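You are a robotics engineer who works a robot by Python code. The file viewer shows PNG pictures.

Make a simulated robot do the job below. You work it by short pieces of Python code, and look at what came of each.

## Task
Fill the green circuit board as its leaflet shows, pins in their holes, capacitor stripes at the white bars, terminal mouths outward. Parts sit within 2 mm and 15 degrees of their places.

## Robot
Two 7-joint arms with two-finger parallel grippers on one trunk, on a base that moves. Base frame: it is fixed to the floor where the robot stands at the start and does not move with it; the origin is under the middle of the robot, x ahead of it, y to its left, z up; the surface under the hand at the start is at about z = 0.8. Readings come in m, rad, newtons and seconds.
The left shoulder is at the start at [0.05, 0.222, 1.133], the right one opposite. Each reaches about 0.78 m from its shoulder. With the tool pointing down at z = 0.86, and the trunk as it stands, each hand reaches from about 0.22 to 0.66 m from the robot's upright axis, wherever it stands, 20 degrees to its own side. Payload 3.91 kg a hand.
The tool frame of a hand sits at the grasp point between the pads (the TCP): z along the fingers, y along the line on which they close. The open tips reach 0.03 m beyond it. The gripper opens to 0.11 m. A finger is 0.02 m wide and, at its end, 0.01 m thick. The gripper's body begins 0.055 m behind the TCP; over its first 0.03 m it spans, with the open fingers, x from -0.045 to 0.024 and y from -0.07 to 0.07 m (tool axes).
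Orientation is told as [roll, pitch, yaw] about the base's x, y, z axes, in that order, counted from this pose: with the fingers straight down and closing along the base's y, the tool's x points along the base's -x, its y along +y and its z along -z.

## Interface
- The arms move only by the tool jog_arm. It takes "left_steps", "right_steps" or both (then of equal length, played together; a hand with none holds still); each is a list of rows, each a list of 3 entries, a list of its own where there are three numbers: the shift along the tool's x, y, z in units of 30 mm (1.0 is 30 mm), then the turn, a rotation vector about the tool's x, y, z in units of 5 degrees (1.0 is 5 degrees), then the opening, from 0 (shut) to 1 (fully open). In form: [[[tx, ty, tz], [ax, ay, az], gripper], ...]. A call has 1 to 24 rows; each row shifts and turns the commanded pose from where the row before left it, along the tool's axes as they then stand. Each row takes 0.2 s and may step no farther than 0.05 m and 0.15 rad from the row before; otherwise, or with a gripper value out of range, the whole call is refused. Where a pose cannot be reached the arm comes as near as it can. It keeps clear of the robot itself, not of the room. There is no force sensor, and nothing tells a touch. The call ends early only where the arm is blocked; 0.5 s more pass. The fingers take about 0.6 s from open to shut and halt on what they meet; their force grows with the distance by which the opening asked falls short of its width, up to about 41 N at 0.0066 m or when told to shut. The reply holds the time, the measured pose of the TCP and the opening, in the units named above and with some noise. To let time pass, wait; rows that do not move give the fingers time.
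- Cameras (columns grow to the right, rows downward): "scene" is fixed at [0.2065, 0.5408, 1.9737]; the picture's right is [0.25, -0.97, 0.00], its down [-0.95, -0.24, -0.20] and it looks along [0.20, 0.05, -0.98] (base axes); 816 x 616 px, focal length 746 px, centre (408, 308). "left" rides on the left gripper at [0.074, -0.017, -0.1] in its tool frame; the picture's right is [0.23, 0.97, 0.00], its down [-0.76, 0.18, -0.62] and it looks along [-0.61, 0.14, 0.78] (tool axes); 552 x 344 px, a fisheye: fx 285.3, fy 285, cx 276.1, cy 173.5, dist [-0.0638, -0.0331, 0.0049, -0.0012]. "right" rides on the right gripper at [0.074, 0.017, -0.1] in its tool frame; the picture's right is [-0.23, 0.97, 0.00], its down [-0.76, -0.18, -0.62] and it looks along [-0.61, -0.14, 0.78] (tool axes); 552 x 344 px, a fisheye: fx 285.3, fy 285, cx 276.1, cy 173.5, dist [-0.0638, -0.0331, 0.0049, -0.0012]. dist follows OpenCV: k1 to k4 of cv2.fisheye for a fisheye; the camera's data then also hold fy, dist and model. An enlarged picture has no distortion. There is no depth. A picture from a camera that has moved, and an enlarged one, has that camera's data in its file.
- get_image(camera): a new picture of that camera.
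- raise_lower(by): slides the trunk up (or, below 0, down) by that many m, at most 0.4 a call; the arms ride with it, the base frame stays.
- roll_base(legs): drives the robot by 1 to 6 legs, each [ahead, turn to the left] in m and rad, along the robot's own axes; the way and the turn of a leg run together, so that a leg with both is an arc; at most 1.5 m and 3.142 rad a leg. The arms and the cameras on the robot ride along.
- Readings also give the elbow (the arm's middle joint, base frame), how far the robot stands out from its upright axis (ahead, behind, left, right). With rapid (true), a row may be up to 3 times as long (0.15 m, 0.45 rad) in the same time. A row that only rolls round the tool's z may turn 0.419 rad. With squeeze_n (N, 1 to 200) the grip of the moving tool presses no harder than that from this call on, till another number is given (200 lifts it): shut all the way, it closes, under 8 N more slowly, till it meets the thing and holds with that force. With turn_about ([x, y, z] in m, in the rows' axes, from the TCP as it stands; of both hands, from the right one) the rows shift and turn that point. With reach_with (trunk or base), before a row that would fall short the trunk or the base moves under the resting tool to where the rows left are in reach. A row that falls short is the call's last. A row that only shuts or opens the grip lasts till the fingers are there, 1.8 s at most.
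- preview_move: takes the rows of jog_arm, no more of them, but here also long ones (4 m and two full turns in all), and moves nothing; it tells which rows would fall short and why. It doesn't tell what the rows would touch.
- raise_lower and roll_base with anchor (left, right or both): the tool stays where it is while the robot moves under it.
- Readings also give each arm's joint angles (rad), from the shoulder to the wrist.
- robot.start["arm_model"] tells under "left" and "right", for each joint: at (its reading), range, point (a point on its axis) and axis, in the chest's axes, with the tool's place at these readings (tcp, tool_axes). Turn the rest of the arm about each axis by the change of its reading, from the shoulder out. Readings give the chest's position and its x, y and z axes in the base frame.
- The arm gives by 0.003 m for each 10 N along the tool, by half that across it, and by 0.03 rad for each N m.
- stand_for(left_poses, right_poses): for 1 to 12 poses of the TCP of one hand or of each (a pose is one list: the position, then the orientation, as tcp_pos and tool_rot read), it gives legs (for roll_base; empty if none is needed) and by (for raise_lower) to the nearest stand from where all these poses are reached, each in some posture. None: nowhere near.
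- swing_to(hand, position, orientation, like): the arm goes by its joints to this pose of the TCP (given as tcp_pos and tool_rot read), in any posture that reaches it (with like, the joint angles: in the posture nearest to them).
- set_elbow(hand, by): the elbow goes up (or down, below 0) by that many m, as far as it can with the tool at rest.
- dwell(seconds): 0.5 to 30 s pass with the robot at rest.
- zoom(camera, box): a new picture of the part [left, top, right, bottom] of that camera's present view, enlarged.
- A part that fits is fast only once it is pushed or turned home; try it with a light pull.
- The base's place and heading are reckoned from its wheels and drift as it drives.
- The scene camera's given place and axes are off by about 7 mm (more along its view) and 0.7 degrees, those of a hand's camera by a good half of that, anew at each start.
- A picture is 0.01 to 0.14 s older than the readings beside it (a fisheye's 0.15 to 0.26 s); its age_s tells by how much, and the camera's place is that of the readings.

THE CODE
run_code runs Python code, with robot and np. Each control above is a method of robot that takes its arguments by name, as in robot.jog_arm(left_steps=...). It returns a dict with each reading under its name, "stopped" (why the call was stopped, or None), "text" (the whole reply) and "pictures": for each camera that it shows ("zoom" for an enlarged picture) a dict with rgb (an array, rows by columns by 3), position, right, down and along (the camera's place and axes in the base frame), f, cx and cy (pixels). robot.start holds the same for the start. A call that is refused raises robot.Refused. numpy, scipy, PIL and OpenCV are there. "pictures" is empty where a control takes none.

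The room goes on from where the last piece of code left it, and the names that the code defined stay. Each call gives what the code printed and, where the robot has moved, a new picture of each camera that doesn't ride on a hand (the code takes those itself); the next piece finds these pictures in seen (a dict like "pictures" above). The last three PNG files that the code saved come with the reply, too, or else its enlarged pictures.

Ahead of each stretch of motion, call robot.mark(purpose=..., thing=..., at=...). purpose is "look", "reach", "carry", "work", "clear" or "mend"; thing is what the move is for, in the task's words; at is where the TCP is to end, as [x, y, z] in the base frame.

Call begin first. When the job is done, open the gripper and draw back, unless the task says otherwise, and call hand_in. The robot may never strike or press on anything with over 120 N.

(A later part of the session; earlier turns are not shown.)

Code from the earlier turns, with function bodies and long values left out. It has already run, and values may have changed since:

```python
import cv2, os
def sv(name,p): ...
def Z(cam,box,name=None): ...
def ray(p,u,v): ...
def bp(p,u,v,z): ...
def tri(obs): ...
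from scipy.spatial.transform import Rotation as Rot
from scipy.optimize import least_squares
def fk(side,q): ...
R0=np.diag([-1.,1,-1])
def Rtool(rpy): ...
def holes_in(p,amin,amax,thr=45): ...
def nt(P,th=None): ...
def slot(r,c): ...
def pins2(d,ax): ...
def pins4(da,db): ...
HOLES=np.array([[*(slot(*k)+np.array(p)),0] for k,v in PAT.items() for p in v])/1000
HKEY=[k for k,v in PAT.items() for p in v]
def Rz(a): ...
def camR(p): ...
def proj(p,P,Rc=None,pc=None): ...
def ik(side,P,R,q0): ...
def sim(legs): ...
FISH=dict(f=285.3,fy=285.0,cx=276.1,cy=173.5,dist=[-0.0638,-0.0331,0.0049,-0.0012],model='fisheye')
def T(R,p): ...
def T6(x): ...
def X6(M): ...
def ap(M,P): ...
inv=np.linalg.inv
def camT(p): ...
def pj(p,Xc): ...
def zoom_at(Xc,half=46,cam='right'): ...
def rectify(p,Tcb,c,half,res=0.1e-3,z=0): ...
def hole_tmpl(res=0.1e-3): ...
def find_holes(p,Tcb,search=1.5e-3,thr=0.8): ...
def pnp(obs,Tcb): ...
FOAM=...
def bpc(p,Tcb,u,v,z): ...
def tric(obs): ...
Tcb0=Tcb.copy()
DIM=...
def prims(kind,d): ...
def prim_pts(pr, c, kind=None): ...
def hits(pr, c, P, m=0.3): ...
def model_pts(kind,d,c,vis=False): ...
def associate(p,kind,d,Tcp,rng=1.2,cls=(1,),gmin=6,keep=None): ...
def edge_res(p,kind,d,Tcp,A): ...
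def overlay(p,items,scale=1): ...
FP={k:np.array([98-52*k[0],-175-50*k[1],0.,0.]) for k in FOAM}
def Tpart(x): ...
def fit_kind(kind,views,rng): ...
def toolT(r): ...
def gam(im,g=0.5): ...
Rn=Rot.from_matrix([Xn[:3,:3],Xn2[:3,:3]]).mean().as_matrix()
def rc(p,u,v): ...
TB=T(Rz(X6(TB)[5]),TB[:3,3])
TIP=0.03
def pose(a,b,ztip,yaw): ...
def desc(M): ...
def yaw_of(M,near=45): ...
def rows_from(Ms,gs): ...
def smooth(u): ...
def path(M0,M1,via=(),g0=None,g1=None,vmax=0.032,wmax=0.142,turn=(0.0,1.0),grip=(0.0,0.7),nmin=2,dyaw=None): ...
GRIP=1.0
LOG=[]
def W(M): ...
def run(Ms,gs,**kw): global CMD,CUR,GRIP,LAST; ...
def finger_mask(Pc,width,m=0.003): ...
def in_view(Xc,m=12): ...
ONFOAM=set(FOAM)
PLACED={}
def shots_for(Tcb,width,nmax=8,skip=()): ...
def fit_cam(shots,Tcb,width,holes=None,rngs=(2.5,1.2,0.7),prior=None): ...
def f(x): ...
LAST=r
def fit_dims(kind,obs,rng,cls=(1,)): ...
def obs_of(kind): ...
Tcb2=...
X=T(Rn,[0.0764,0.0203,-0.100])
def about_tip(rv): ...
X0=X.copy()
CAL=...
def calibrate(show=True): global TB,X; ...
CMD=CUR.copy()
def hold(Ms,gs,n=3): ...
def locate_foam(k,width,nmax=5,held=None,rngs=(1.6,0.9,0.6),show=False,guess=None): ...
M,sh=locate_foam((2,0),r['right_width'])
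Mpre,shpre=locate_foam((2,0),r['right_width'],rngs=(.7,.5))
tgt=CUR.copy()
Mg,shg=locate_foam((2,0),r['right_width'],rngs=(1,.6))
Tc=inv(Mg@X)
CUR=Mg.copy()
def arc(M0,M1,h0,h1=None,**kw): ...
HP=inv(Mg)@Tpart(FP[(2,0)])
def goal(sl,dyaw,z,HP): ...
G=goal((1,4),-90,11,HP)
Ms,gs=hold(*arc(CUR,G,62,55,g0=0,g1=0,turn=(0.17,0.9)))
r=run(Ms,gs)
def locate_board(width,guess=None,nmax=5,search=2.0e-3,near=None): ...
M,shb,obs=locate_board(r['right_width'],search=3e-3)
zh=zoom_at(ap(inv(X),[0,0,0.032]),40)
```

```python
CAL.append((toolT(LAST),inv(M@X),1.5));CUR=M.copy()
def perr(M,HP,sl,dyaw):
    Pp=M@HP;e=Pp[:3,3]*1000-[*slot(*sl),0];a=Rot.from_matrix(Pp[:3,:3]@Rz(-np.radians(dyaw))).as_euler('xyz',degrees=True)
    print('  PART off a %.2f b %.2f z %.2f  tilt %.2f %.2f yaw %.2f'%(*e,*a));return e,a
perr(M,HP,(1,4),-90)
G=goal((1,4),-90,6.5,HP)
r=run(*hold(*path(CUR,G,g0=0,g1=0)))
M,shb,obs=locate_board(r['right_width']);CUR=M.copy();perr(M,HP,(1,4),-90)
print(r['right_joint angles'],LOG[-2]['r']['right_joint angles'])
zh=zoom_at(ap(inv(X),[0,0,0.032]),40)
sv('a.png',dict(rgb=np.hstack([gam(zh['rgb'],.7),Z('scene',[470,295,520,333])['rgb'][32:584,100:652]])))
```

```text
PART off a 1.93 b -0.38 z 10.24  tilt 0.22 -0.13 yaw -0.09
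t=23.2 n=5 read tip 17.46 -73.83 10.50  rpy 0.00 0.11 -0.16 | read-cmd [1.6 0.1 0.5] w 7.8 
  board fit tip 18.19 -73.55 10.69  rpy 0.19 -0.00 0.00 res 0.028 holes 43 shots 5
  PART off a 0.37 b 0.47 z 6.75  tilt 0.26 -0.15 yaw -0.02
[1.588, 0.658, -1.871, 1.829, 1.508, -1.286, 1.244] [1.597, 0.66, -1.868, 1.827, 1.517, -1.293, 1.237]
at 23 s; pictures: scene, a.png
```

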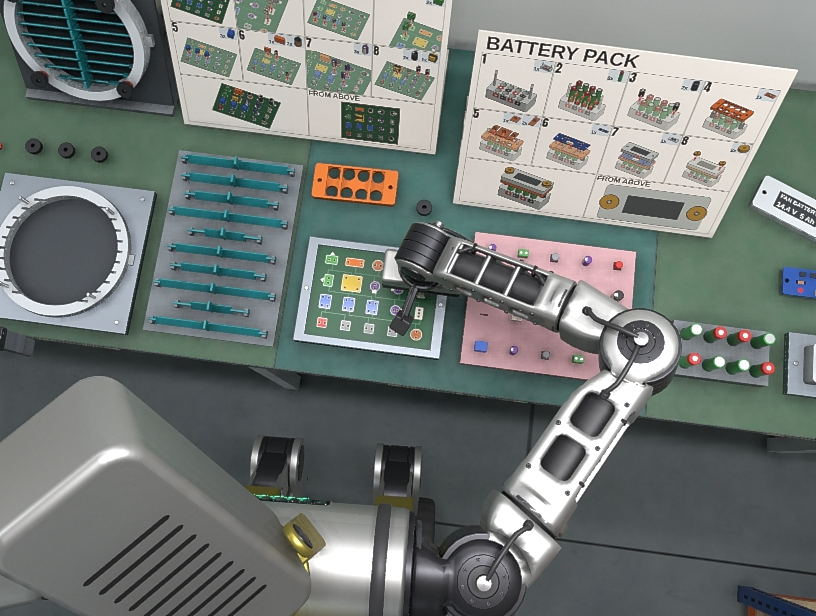

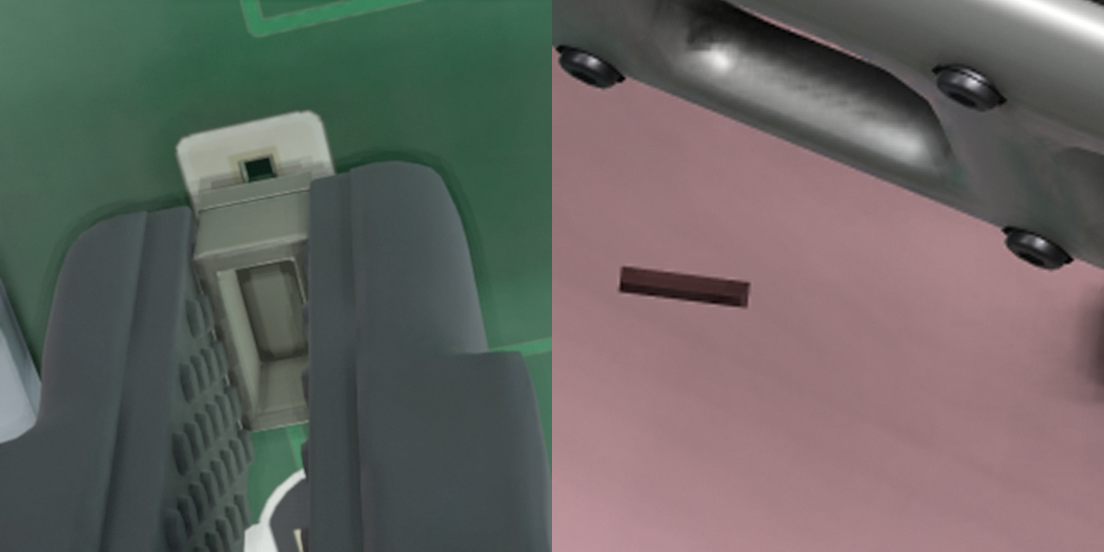

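```python
G=goal((1,4),-90,3.5,HP)
r=run(*hold(*path(CUR,G,g0=0,g1=0)))
M,shb,obs=locate_board(r['right_width']);CUR=M.copy();perr(M,HP,(1,4),-90)
zh2=zoom_at(ap(inv(X),[0,0,0.032]),40)
sv('a.png',dict(rgb=np.hstack([gam(zh2['rgb'],.7),overlay(zh2,[('socket',DIM['socket'],inv(X)@HP)])])))
```

```text
t=24.3 n=5 read tip 17.71 -74.79 6.50  rpy -0.46 -0.11 -0.10 | read-cmd [ 2.2 -0.4 -0.2] w 7.8 
  board fit tip 18.35 -74.53 7.61  rpy -0.31 -0.08 0.01 res 0.029 holes 43 shots 5
  PART off a 0.53 b -0.55 z 3.66  tilt -0.24 -0.22 yaw -0.02
at 24 s; pictures: scene, a.png
```

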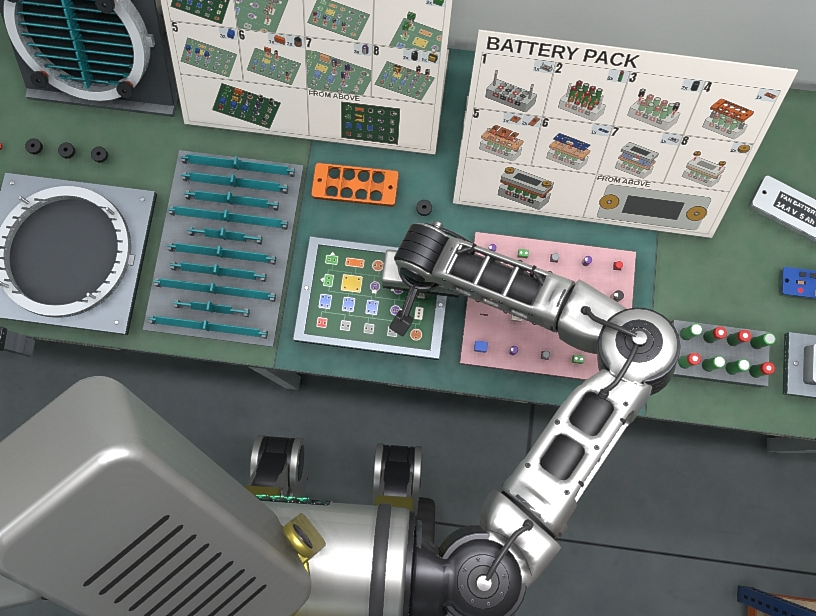

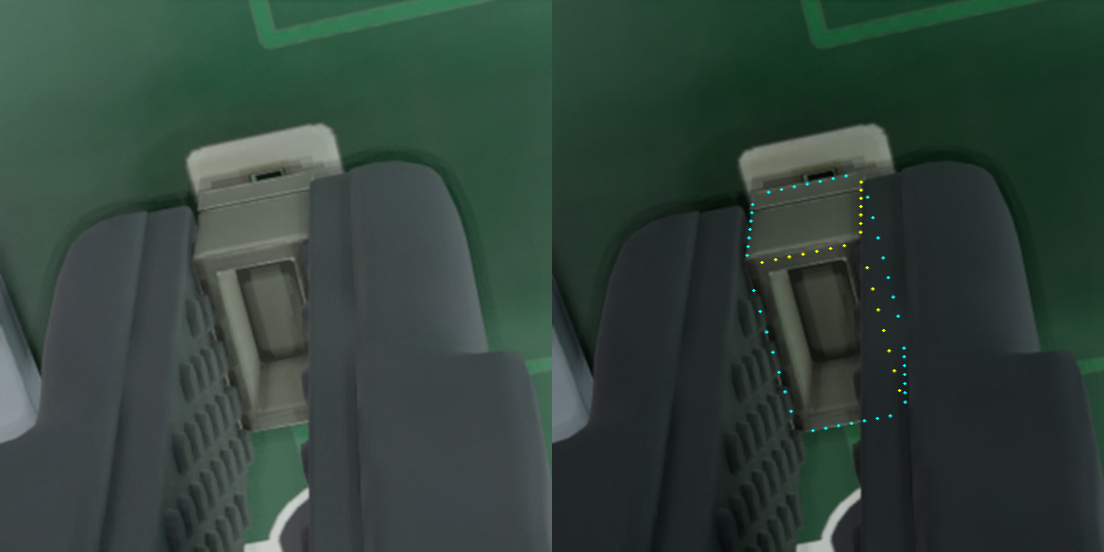

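```python
def shift(d,n=2,g=None,nh=3,**kw):
    "move by d (mm, board axes) with the commanded orientation unchanged"
    g=GRIP if g is None else g;Ms=[T(CUR[:3,:3],CUR[:3,3]+np.array(d)/1000*s) for s in np.linspace(0,1,n+1)]
    return run(*hold(Ms,[g]*n,nh),**kw) if nh else run(Ms,[g]*n,**kw)
r=shift([-0.45,0.35,-2.6])
M,shb,obs=locate_board(r['right_width']);CUR=M.copy();perr(M,HP,(1,4),-90)
zh2=zoom_at(ap(inv(X),[0,0,0.032]),40)
sv('a.png',dict(rgb=np.hstack([gam(zh2['rgb'],.7),overlay(zh2,[('socket',DIM['socket'],inv(X)@HP)])])))
```

```text
t=25.4 n=5 read tip 15.99 -73.90 4.60  rpy -0.46 -0.11 -0.10 | read-cmd [0.9 0.2 0.5] w 7.8 
  board fit tip 17.18 -73.79 5.52  rpy -0.27 -0.06 -0.00 res 0.024 holes 43 shots 5
  PART off a -0.63 b 0.19 z 1.58  tilt -0.20 -0.20 yaw -0.03
at 25 s; pictures: scene, a.png
```

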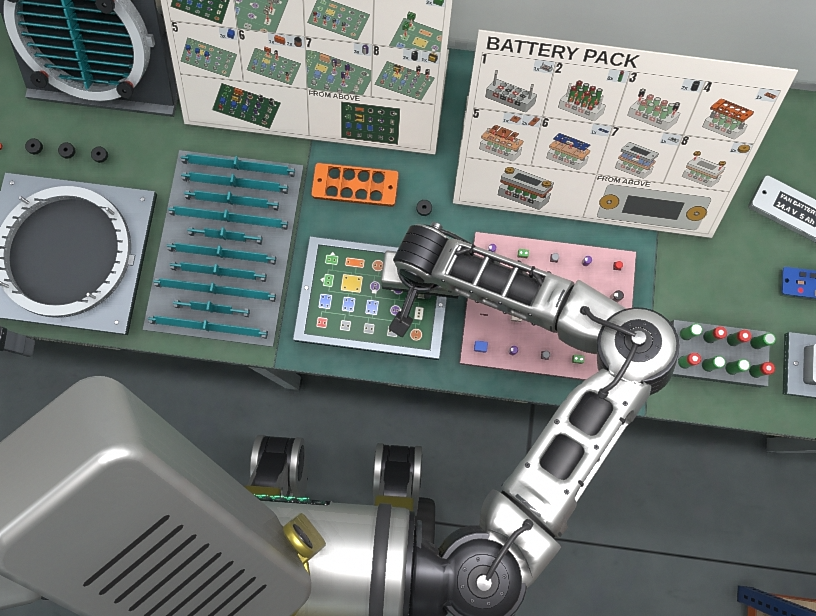

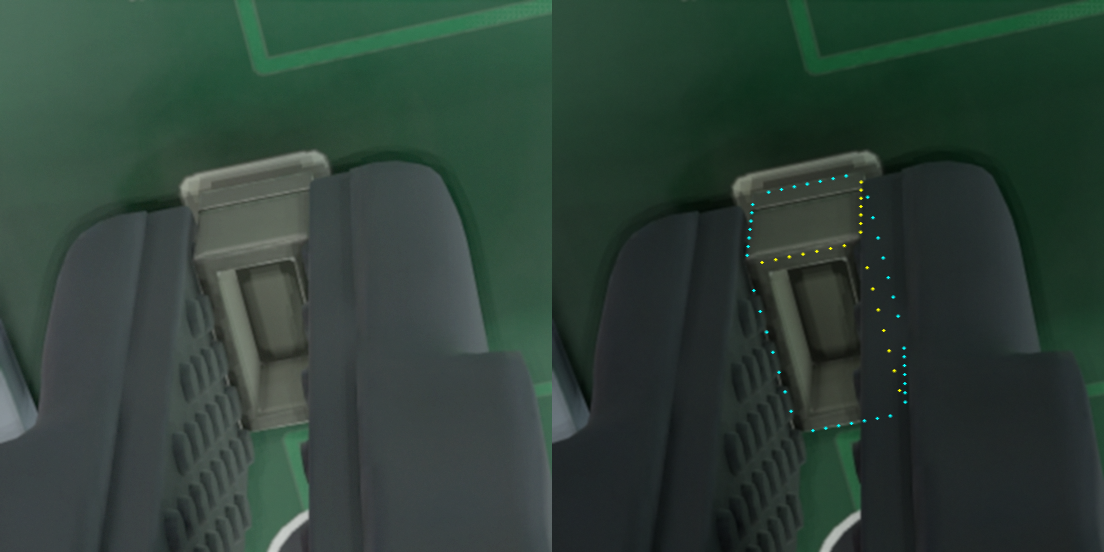

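```python
robot.mark(purpose='work',thing='white socket',at=W(goal((1,4),-90,0,HP)))
r=shift([0.3,-0.1,-4.6],n=3)
M,shb,obs=locate_board(r['right_width'],guess=goal((1,4),-90,0,HP));perr(M,HP,(1,4),-90);Mpress=M.copy()
zh3=zoom_at(ap(inv(X),[0,0,0.032]),40)
sv('a.png',dict(rgb=np.hstack([gam(zh3['rgb'],.7),overlay(zh3,[('socket',DIM['socket'],inv(X)@HP)])])))
```

```text
t=26.7 n=6 read tip 17.01 -73.81 3.20  rpy -0.46 -0.11 -0.10 | read-cmd [1.7 0.4 3.7] w 7.8 
  board fit tip 17.25 -73.69 3.68  rpy -0.31 -0.06 0.01 res 0.025 holes 43 shots 5
  PART off a -0.57 b 0.29 z -0.27  tilt -0.24 -0.20 yaw -0.02
at 27 s; pictures: scene, a.png
```

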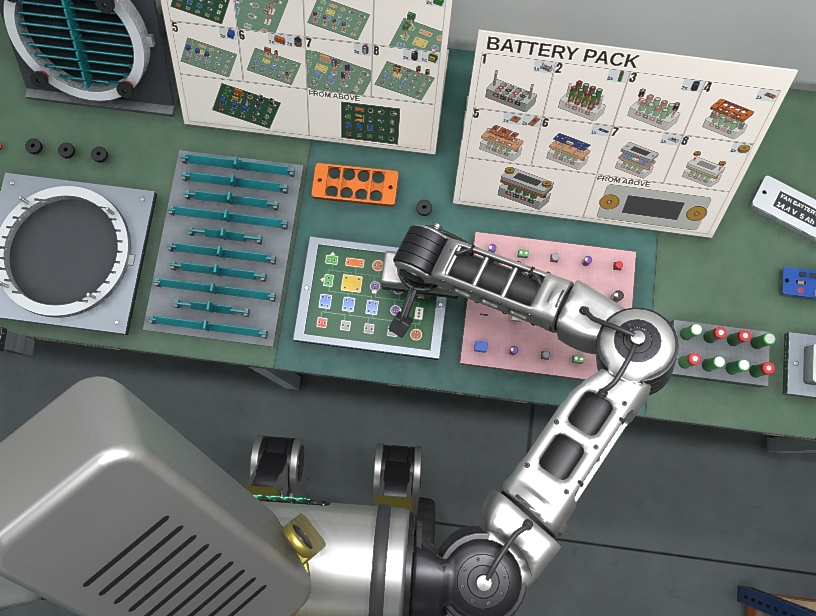

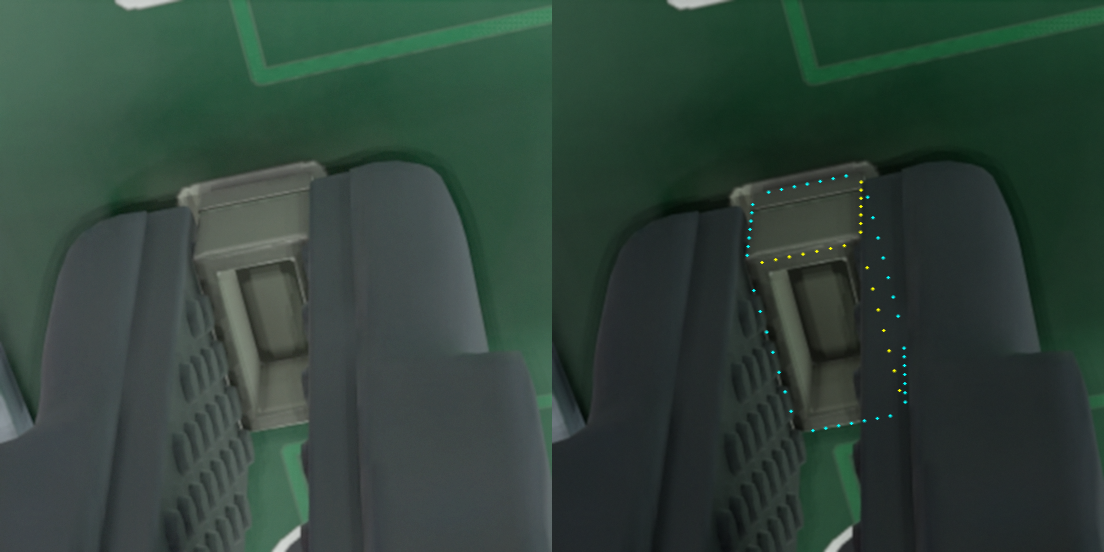

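```python
print(desc(CUR))
r=shift([0,0,5.2],n=3,squeeze_n=2)
M,shb,obs=locate_board(r['right_width'],guess=goal((1,4),-90,1.5,HP));perr(M,HP,(1,4),-90)
zh4=zoom_at(ap(inv(X),[0,0,0.032]),40)
Pseat=Mpress@HP
sv('a.png',dict(rgb=np.hstack([gam(zh4['rgb'],.7),overlay(zh4,[('socket',DIM['socket'],inv(M@X)@Pseat)])])))
```

```text
tip 17.48 -73.89 0.92  rpy -0.27 -0.06 -0.00
t=28.0 n=6 read tip 17.18 -73.13 4.80  rpy -0.46 -0.11 -0.10 | read-cmd [1.8 1.1 0.1] w 7.8 
  board fit tip 17.24 -73.71 5.97  rpy -0.26 -0.08 0.03 res 0.031 holes 43 shots 5
  PART off a -0.57 b 0.27 z 2.03  tilt -0.20 -0.22 yaw 0.00
at 28 s; pictures: scene, a.png
```

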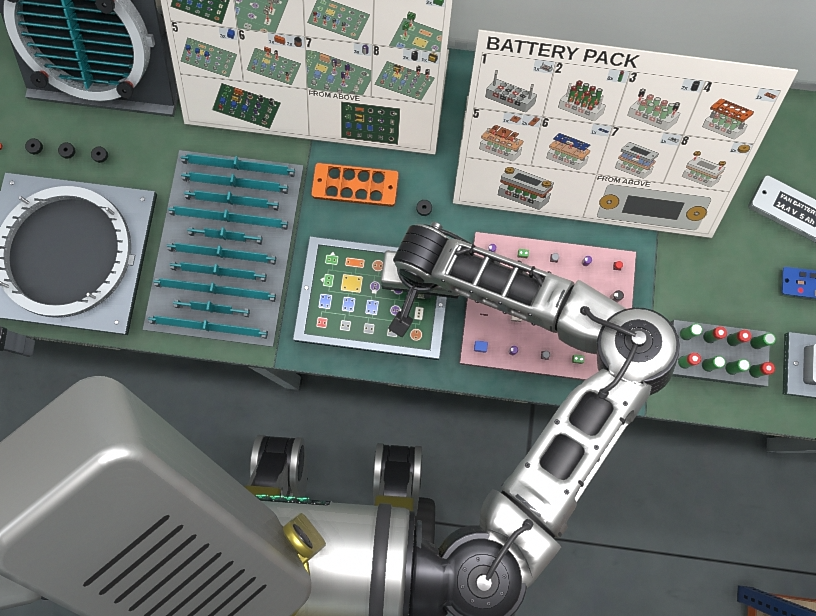

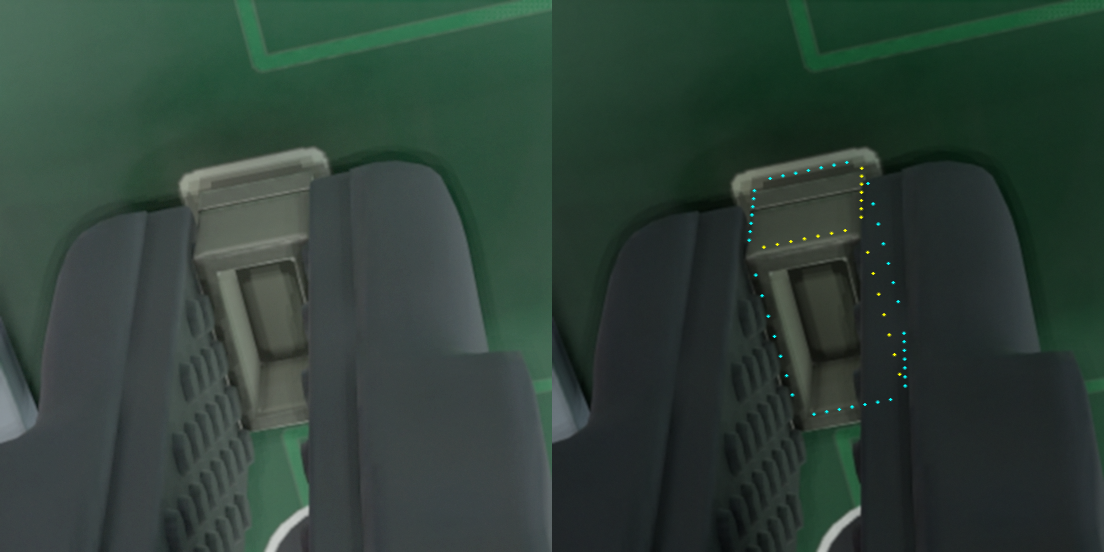

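```python
CUR=M.copy()
vis=[None,(-6.41,-175.51,3.52,-0.10,0.24,89.95),(-5.54,-174.17,3.94,-0.07,0.14,90.03),(19.75,-74.39,14.18,0.16,0.02,-0.06),(18.19,-73.55,10.69,0.19,0,0),(18.35,-74.53,7.61,-0.31,-0.08,0.01),(17.18,-73.79,5.52,-0.27,-0.06,0),(17.25,-73.69,3.68,-0.31,-0.06,0.01),(17.24,-73.71,5.97,-0.26,-0.08,0.03)]
def Mv(v): R=Rot.from_euler('xyz',v[3:],degrees=True).as_matrix()@R0;return T(R,np.array(v[:3])/1000-R@[0,0,TIP])
for L,v in zip(LOG,vis):
    if v is None: continue
    L['vis']=Mv(v)
    c=TB@L['cmd'];a=TB@L['vis'];rr=L['r']
    print('cmd',(c[:3,3]*1000).round(2),Rot.from_matrix(c[:3,:3]@R0).as_euler('xyz',degrees=True).round(2),'vis',(a[:3,3]*1000).round(2),'read',np.array(rr['right_tcp_pos'])*1000,np.degrees(rr['right_tool_rot']).round(2),rr['right_joint angles'],rr['chest position'])
```

```text
cmd [465.69 501.51 849.1 ] [ 0.    0.   96.06] vis [465.27 501.08 850.12] read [465.6 501.  848.5] [-0.4   0.23 96.03] [1.599, 0.997, -1.927, 1.99, 1.438, -1.262, -0.494] [0.0398, 0.6725, 1.1313]
cmd [466.04 502.06 849.11] [ 0.    0.   96.06] vis [466.02 502.46 850.54] read [466.  502.2 849.3] [-0.4   0.23 96.03] [1.599, 0.991, -1.925, 1.986, 1.44, -1.262, -0.492] [0.0398, 0.6725, 1.1313]
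cmd [478.88 604.09 860.32] [0.07 0.21 6.06] vis [480.69 604.2  860.78] read [479.7 603.1 860.8] [0.   0.11 5.9 ] [1.597, 0.66, -1.868, 1.827, 1.517, -1.293, 1.237] [0.0381, 0.6724, 1.129]
cmd [476.96 604.39 856.59] [-0.15  0.33  6.15] vis [479.04 604.85 857.29] read [478.4 604.6 857.1] [0.   0.11 5.9 ] [1.588, 0.658, -1.871, 1.829, 1.508, -1.286, 1.244] [0.0381, 0.6724, 1.129]
cmd [476.7  604.03 853.34] [-0.41  0.48  6.17] vis [479.24 604.15 854.21] read [478.6 603.9 853.1] [-0.46 -0.11  5.96] [1.585, 0.653, -1.876, 1.826, 1.501, -1.288, 1.248] [0.0381, 0.6724, 1.129]
cmd [476.19 604.32 850.74] [-0.41  0.48  6.17] vis [478.01 604.74 852.12] read [476.8 604.6 851.2] [-0.46 -0.11  5.96] [1.581, 0.651, -1.878, 1.827, 1.496, -1.285, 1.253] [0.0381, 0.6724, 1.129]
cmd [476.46 604.24 846.14] [-0.41  0.48  6.17] vis [478.06 604.87 850.28] read [477.8 604.8 849.8] [-0.46 -0.11  5.96] [1.576, 0.649, -1.878, 1.824, 1.492, -1.283, 1.251] [0.0378, 0.6724, 1.1291]
cmd [476.5  604.26 851.34] [-0.41  0.48  6.17] vis [478.05 604.82 852.57] read [477.9 605.5 851.4] [-0.46 -0.11  5.96] [1.58, 0.651, -1.874, 1.827, 1.496, -1.288, 1.253] [0.0381, 0.6724, 1.129]
at 28 s; pictures: none, as the robot has not moved
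```

```python
def poly(ds,g=None,nh=3,**kw):
    g=GRIP if g is None else g;Ms=[CUR]+[T(CUR[:3,:3],CUR[:3,3]+np.array(d)/1000) for d in ds]
    return run(*hold(Ms,[g]*len(ds),nh),**kw) if nh else run(Ms,[g]*len(ds),**kw)
def see_board(sl,dyaw,guess=None,setcur=True):
    global CUR
    M,shb,obs=locate_board(LAST['right_width'],guess=guess);LOG[-1]['vis']=M.copy()
    if setcur: CUR=M.copy()
    e,a=perr(M,HP,sl,dyaw);return M,e,a
r=poly([[0,0,2],[0.2,0,4],[0.6,-0.2,4.3]],squeeze_n=30)
M,e,a=see_board((1,4),-90)
zh5=zoom_at(ap(inv(X),[0,0,0.032]),40)
sv('a.png',dict(rgb=np.hstack([gam(zh5['rgb'],.7),overlay(zh5,[('socket',DIM['socket'],inv(X)@HP)])])))
```

```text
t=29.3 n=6 read tip 16.35 -74.34 9.60  rpy -0.46 -0.11 -0.10 | read-cmd [0.4 0.  0.6] w 7.8 
  board fit tip 17.22 -73.88 10.82  rpy -0.31 -0.07 0.02 res 0.028 holes 41 shots 5
  PART off a -0.59 b 0.10 z 6.88  tilt -0.24 -0.22 yaw -0.00
at 29 s; pictures: scene, a.png
```

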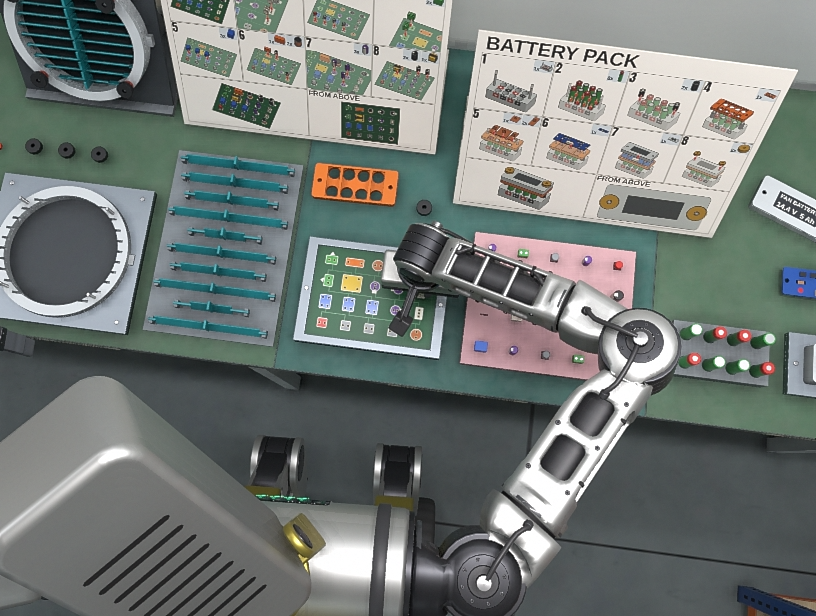

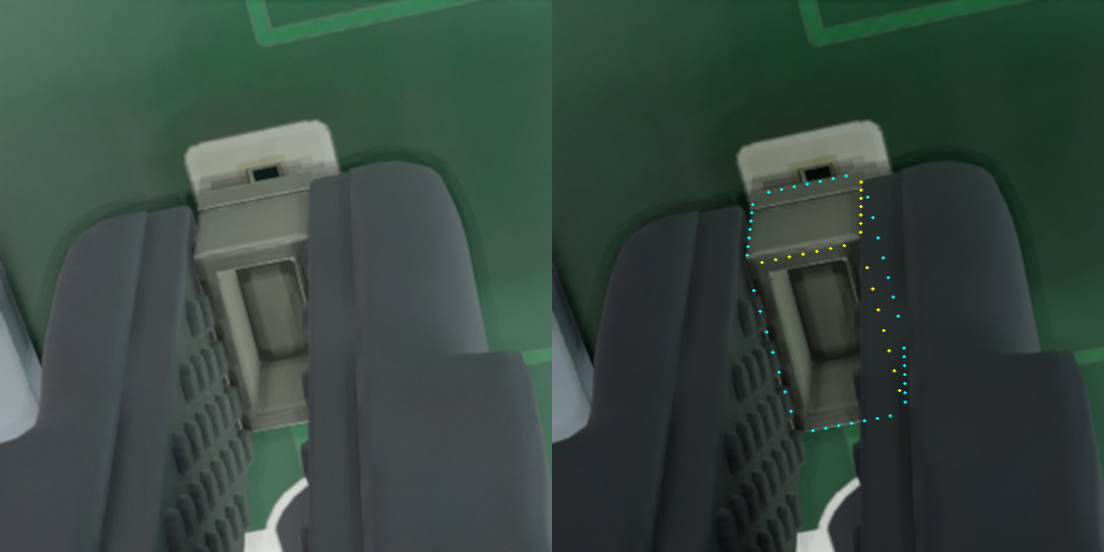

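```python
r=poly([[0.5,-0.1,-1.0],[0.5,-0.1,-3.5],[0.5,-0.1,-5.5]])
M,e,a=see_board((1,4),-90)
if e[2]<2.3:
    r=poly([[0,0,-2.5],[0,0,-5],[0,0,-7.5],[0,0,-e[2]-7.5]])
    Mpress,e,a=see_board((1,4),-90,guess=goal((1,4),-90,0,HP),setcur=False)
zh5=zoom_at(ap(inv(X),[0,0,0.032]),40)
sv('a.png',dict(rgb=np.hstack([gam(zh5['rgb'],.7),overlay(zh5,[('socket',DIM['socket'],inv(X)@HP)])])))
```

```text
t=30.6 n=6 read tip 17.81 -73.80 3.20  rpy -0.46 -0.11 -0.10 | read-cmd [ 1.4  0.7 -0.3] w 7.8 
  board fit tip 18.28 -73.65 4.89  rpy -0.27 -0.07 -0.05 res 0.030 holes 43 shots 5
  PART off a 0.47 b 0.33 z 0.94  tilt -0.20 -0.22 yaw -0.08
t=32.1 n=7 read tip 17.78 -73.19 3.80  rpy -0.46 -0.11 -0.10 | read-cmd [1.4 1.3 8.7] w 7.8 
  board fit tip 18.42 -74.10 3.62  rpy -0.33 -0.04 -0.05 res 0.026 holes 43 shots 5
  PART off a 0.60 b -0.12 z -0.32  tilt -0.26 -0.19 yaw -0.08
at 32 s; pictures: scene, a.png
```

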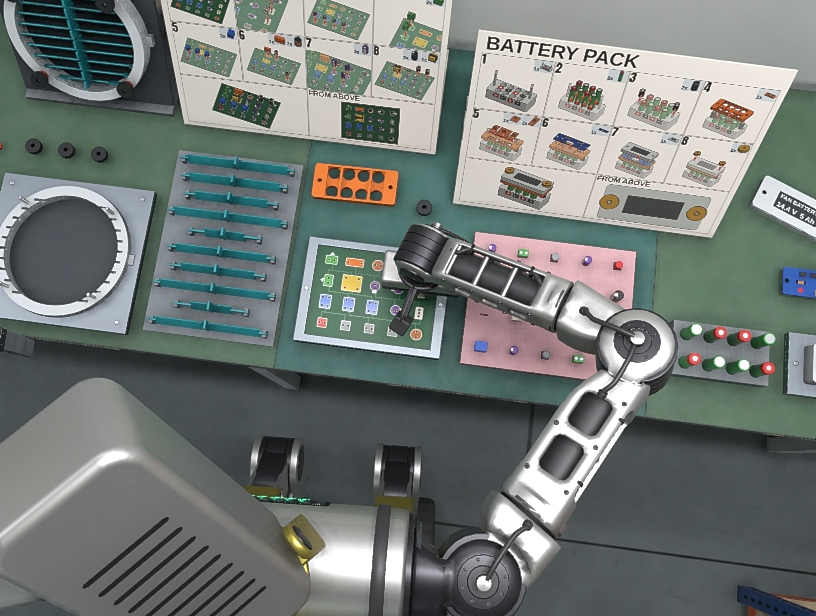

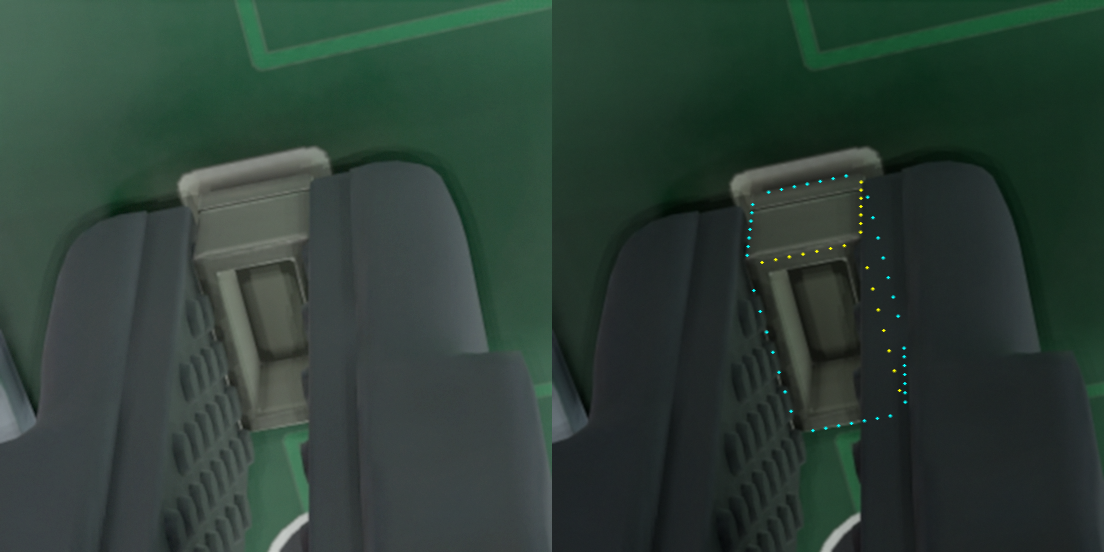

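```python
r=poly([[0,0,4],[0,0,7.0],[0,0,7.2],[0,0,7.2],[0,0,8.44]],squeeze_n=1)
M,e,a=see_board((1,4),-90)
zh6=zoom_at(ap(inv(X),[0,0,0.032]),40)
sv('a.png',dict(rgb=np.hstack([gam(zh6['rgb'],.7),overlay(zh6,[('socket',DIM['socket'],inv(M@X)@Mpress@HP)])])))
```

```text
t=33.8 n=8 read tip 17.12 -73.72 4.20  rpy -0.46 -0.11 -0.10 | read-cmd [0.7 0.8 0.7] w 7.8 
  board fit tip 18.40 -74.14 4.81  rpy -0.26 -0.05 -0.07 res 0.025 holes 41 shots 5
  PART off a 0.59 b -0.15 z 0.87  tilt -0.19 -0.20 yaw -0.10
at 34 s; pictures: scene, a.png
```

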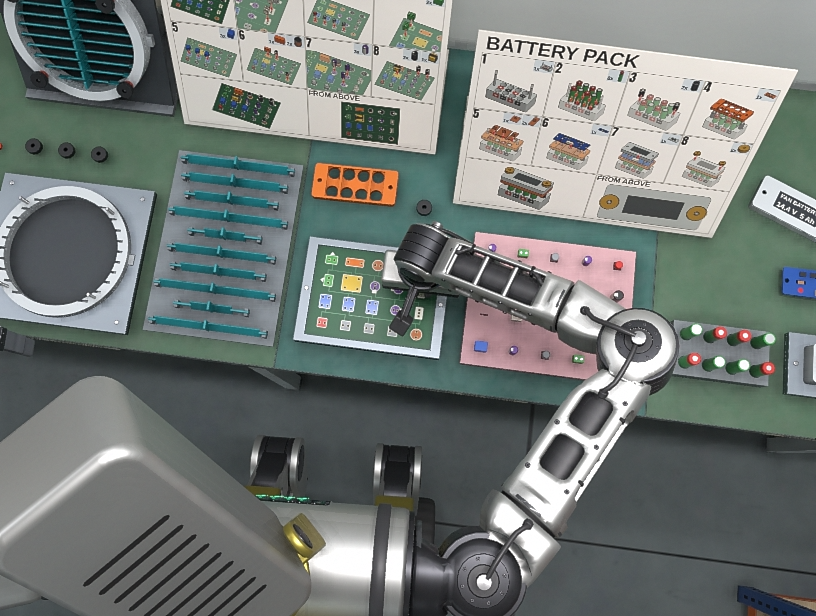

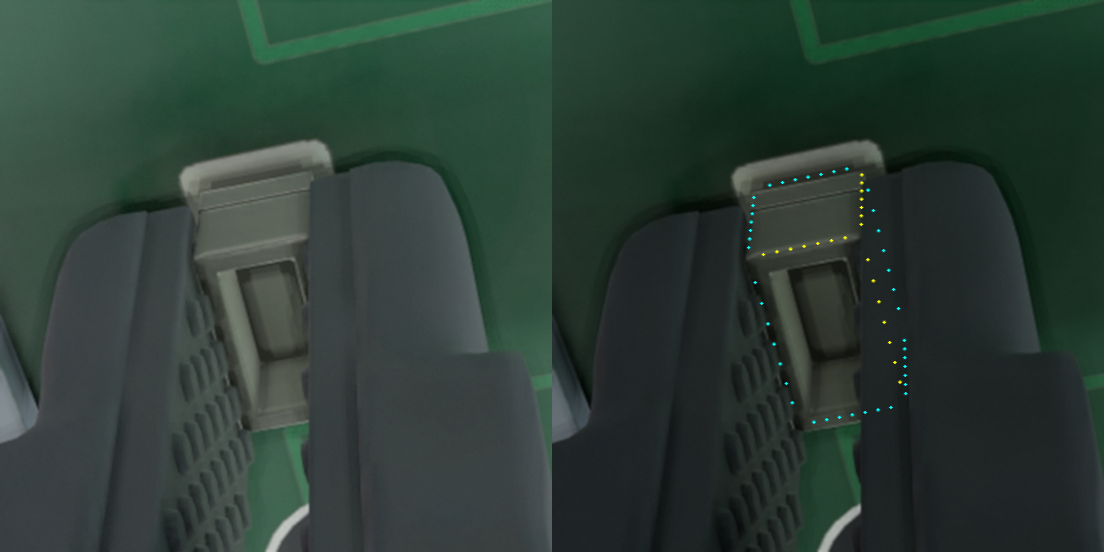

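```python
r=poly([[0,0,2.5],[-0.1,0.1,5.5],[-0.1,0.1,6],[-0.1,0.1,3],[-0.1,0.1,0]],squeeze_n=30)
M,e,a=see_board((1,4),-90)
if e[2]<2.0:
    z0=e[2]
    r=poly([[0,0,-3],[0,0,-6],[0,0,-9],[0,0,-12],[0,0,-12],[0,0,-6],[0,0,-1.0]])
    M,e,a=see_board((1,4),-90)
zh7=zoom_at(ap(inv(X),[0,0,0.032]),40)
sv('a.png',dict(rgb=np.hstack([gam(zh7['rgb'],.7),overlay(zh7,[('socket',DIM['socket'],inv(X)@HP)])])))
```

```text
t=35.5 n=8 read tip 17.46 -74.26 5.20  rpy -0.46 -0.11 -0.10 | read-cmd [1.1 0.1 1.7] w 7.8 
  board fit tip 17.80 -73.41 5.50  rpy -0.26 -0.06 -0.09 res 0.025 holes 41 shots 5
  PART off a -0.01 b 0.58 z 1.55  tilt -0.20 -0.21 yaw -0.12
t=37.6 n=10 read tip 16.50 -74.76 3.10  rpy -0.46 -0.11 -0.10 | read-cmd [ 0.2 -0.4  0.6] w 7.8 
  board fit tip 17.93 -73.72 3.41  rpy -0.29 -0.06 -0.09 res 0.034 holes 41 shots 5
  PART off a 0.11 b 0.26 z -0.53  tilt -0.22 -0.20 yaw -0.12
at 38 s; pictures: scene, a.png
```

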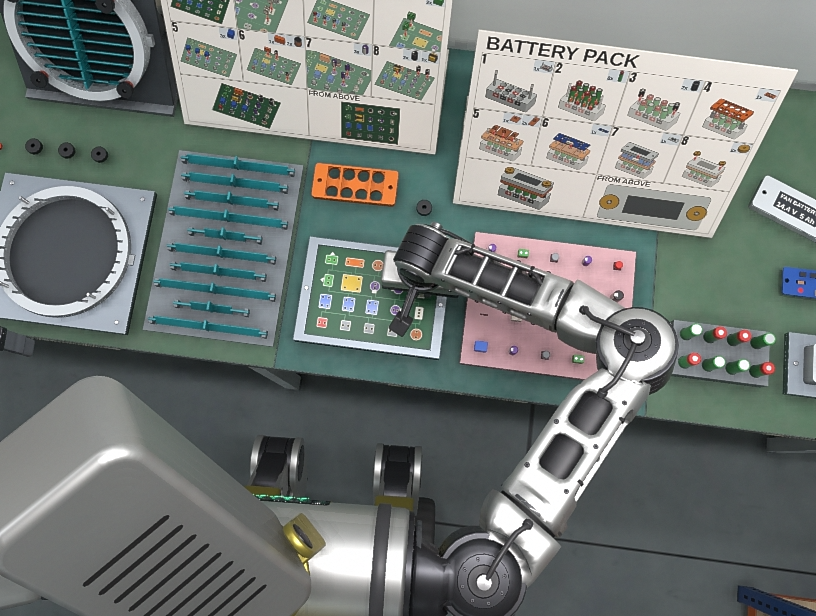

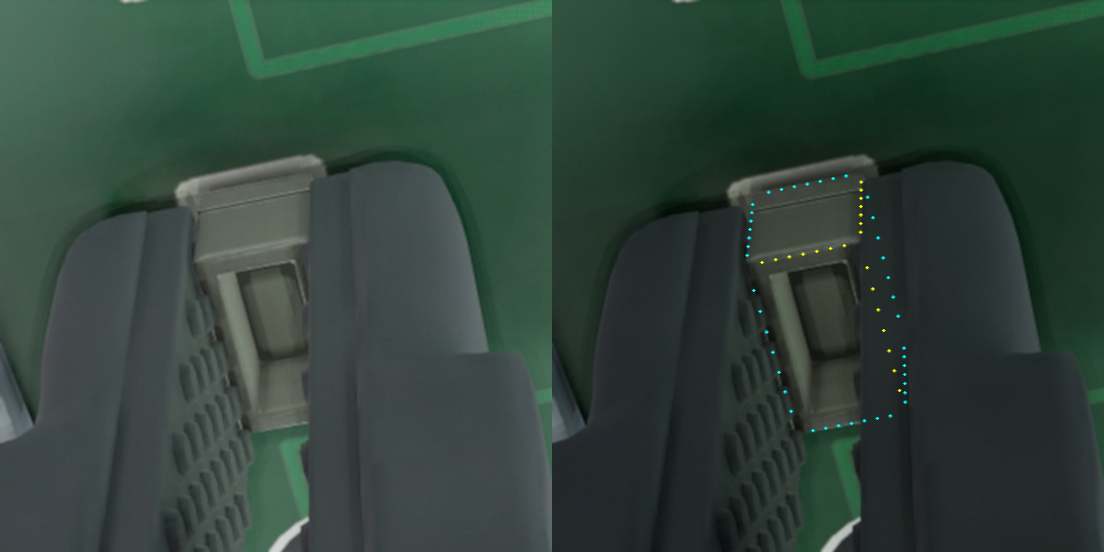

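```python
Mseat=M.copy()
r=poly([[0,0,0],[0,0,0.7],[0,0,1.5]],squeeze_n=1)
M,e,a=see_board((1,4),-90)
zh8=zoom_at(ap(inv(X),[0,0,0.032]),40)
print(zh7['cx'],zh8['cx'],zh7['cy'],zh8['cy'])
def imshift(z0,z1,box):
    x0,y0,x1,y1=box;a=z0['rgb'].astype(np.float32).mean(2);b=z1['rgb'].astype(np.float32).mean(2)
    m=cv2.matchTemplate(b[y0-25:y1+25,x0-8:x1+8],a[y0:y1,x0:x1],cv2.TM_CCOEFF_NORMED);j,k=np.unravel_index(m.argmax(),m.shape)
    dj=(m[j-1,k]-m[j+1,k])/(2*(m[j-1,k]-2*m[j,k]+m[j+1,k])) if 0<j<m.shape[0]-1 else 0
    return k-8,round(float(j+dj-25),2),round(float(m.max()),2)
for z in(zh2,zh3,zh4,zh5,zh6,zh7,zh8): print(imshift(zh,z,(215,225,295,300)))
sv('a.png',dict(rgb=np.hstack([gam(zh7['rgb'],.7),gam(zh8['rgb'],.7)])))
```

```text
t=38.9 n=6 read tip 16.71 -74.68 4.20  rpy -0.46 -0.11 -0.10 | read-cmd [ 0.4 -0.3  0.2] w 7.8 
  board fit tip 17.87 -73.94 4.85  rpy -0.26 -0.08 -0.10 res 0.032 holes 41 shots 5
  PART off a 0.06 b 0.04 z 0.91  tilt -0.20 -0.22 yaw -0.13
311.9 311.9 542.1 542.1
(np.int64(0), 0.08, 0.98)
(np.int64(0), 0.14, 0.97)
(np.int64(0), 0.09, 0.98)
(np.int64(0), 0.16, 0.97)
(np.int64(0), 0.16, 0.98)
(np.int64(0), 2.81, 0.96)
(np.int64(0), 2.83, 0.97)
at 39 s; pictures: scene, a.png
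```

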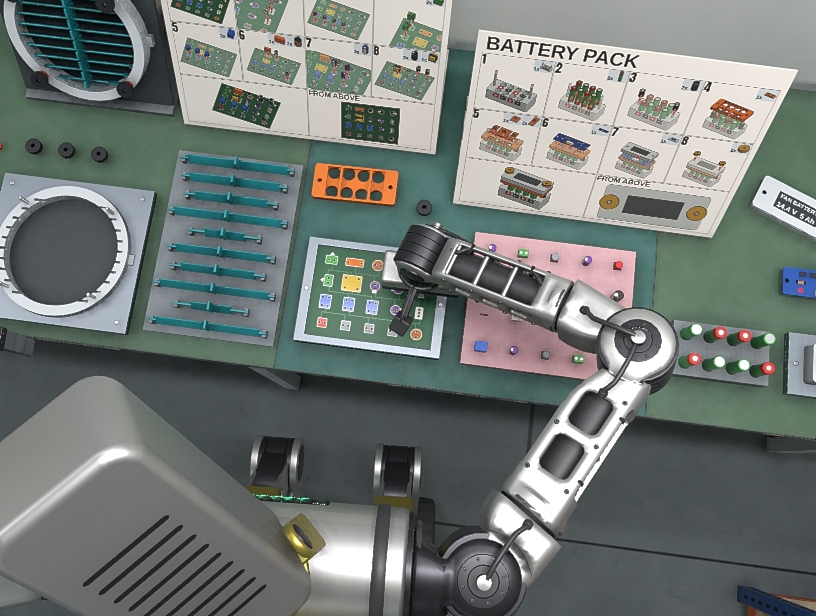

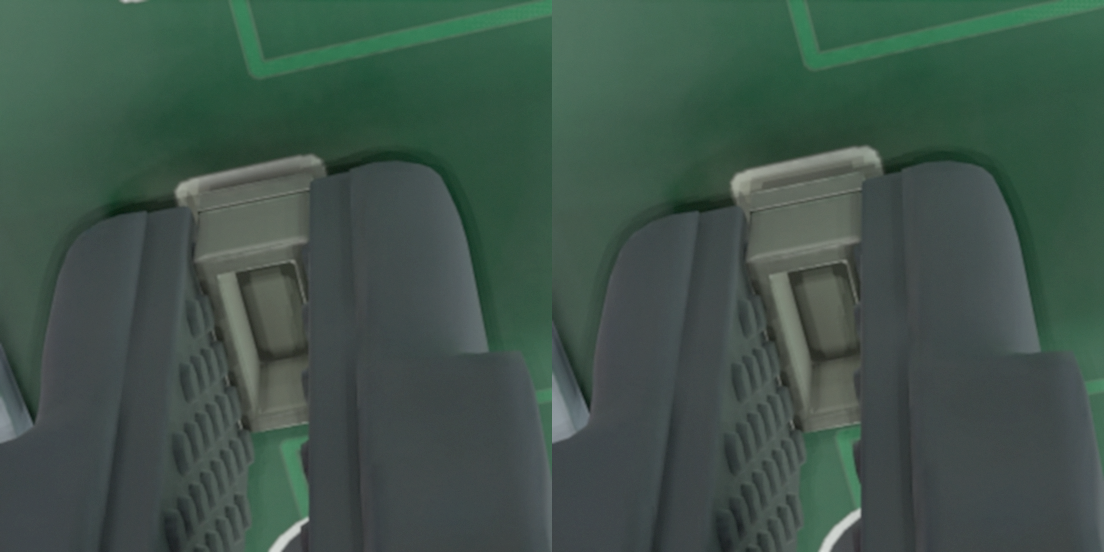

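```python
FA=np.eye(4);FB=np.eye(4)
def fit_map(show=False):
    "small offsets between my reckoned command and the pose seen by the camera"
    global FA,FB
    D=[L for L in LOG if 'vis' in L and np.linalg.norm(L['vis'][:3,3]-L['cmd'][:3,3])<0.0042 and not L.get('press')]
    key=[tuple((L['cmd'][:2,3]/0.02).round()) for L in D];wt=np.array([1/np.sqrt(key.count(k)) for k in key])*(0.97**np.arange(len(D))[::-1])**.3
    mk=lambda x:(T6(np.r_[x[:3],0,0,x[3]]),T(np.eye(3),[x[4],x[5],0])@about_tip(x[6:9]))
    def f(x):
        A,B=mk(x);rs=[x/np.array([.005,.005,.005,.006,.001,.001,.01,.01,.01])]
        for L,w in zip(D,wt):
            P=A@L['cmd']@B;rs+=[w*(ap(P,[0,0,TIP])-ap(L['vis'],[0,0,TIP]))/0.0005,w*Rot.from_matrix(P[:3,:3]@L['vis'][:3,:3].T).as_rotvec()/0.003]
        return np.concatenate(rs)
    s=least_squares(f,np.zeros(9),x_scale=1e-3);FA,FB=mk(s.x)
    if show: print('map',(s.x*1000).round(2))
def hop(G,H,g0,g1,pre=(),lead=2,tail=2):
    "one flowing move to G: up to tip height H (mm), over while turning, down"
    global CUR
    fit_map();M0=CMD.copy();M1=inv(FA)@G@inv(FB)
    dyaw=yaw_of(M1)-yaw_of(M0);dy=np.radians(dyaw);rest=Rot.from_matrix(M1[:3,:3]@(Rz(dy)@M0[:3,:3]).T).as_rotvec()
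    p0,p1=M0[:3,3],M1[:3,3];dist=np.linalg.norm((p1-p0)[:2]);big=abs(dyaw)>150
    n=max(5,int(np.ceil(1.5*dist/0.044)),int(np.ceil(abs(dy)/0.137)))
    if big: n=20-len(pre)
    N=lead+n+tail;i=np.arange(N+1);s=smooth(np.clip((i-lead)/n,0,1))
    w=np.clip((i-lead)/n,0,1);mix=np.clip((0.147*n/max(abs(dy),1e-6)-1)/0.5,0,1);w=(1-mix)*w+mix*smooth(w)
    if big: w=np.clip((i-1)/(n+1),0,1)
    Hz=H/1000+TIP-(G[2,3]-M1[2,3]);z=p0[2]+(Hz-p0[2])*smooth(np.clip(i/4,0,1))+(p1[2]-Hz)*smooth(np.clip((i-(N-4))/4,0,1))
    Ms=[T(Rot.from_rotvec(rest*wi).as_matrix()@Rz(dy*wi)@M0[:3,:3],np.r_[p0[:2]+(p1-p0)[:2]*si,zi]) for wi,si,zi in zip(w,s,z)]
    gs=list(np.where(i[1:]<=lead+2,g0,g1))
    Ms=[M0]*len(pre)+Ms;gs=list(pre)+gs
    if len(gs)<=21: r=run(*hold(Ms,gs),squeeze_n=25)
    else:
        r=run(Ms,gs,squeeze_n=25);robot.dwell(seconds=0.5)
    CUR=FA@CMD@FB;return r
PLACED[(1,4)]=('socket',-90)
r=poly([[0,0,-1.5],[0,0,-2.6]],squeeze_n=25,nh=0)
robot.mark(purpose='clear',thing='white socket',at=W(CUR))
r=run([CUR,CUR],[0.165])
robot.mark(purpose='reach',thing='white socket',at=W(pose(-6,-225,3.5,90)))
r=hop(pose(-6,-225,3.5,90),42,0.165,0.165);fit_map(True);print(desc(CUR))
M,sh=locate_foam((2,1),r['right_width'],rngs=(2.2,1.2,.6));LOG[-1]['vis']=M.copy();CUR=M.copy()
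Tc=inv(M@X)
sv('a.png',dict(rgb=np.hstack([overlay(z,[(FOAM[k],DIM[FOAM[k]],Tc@Tpart(FP[k]))]) for k,z in sh[:2]]+[Z('scene',[395,270,455,315])['rgb'][32:584,132:684]])))
```

```text
t=39.5 n=2 read tip 18.10 -73.02 3.70  rpy -0.46 -0.11 -0.10 | read-cmd [1.8 1.4 2.3] w 7.8 
t=40.1 n=1 read tip 17.65 -74.74 0.50  rpy -0.52 0.40 0.01 | read-cmd [ 1.3 -0.4 -0.9] w 17.7 
t=44.0 n=19 read tip -5.85 -224.74 1.20  rpy -0.34 0.29 90.14 | read-cmd [ 0.1  0.3 -1.1] w 17.7 
map [ 1.31 -0.52  1.2  -1.91 -0.49  0.93 -0.6  -2.93 -0.53]
tip -6.00 -225.00 3.50  rpy 0.00 0.00 90.00
  foam fit tip -6.62 -224.13 3.15  rpy -0.09 0.28 90.34 res 0.07 n 232 parts 6
at 44 s; pictures: scene, a.png
```

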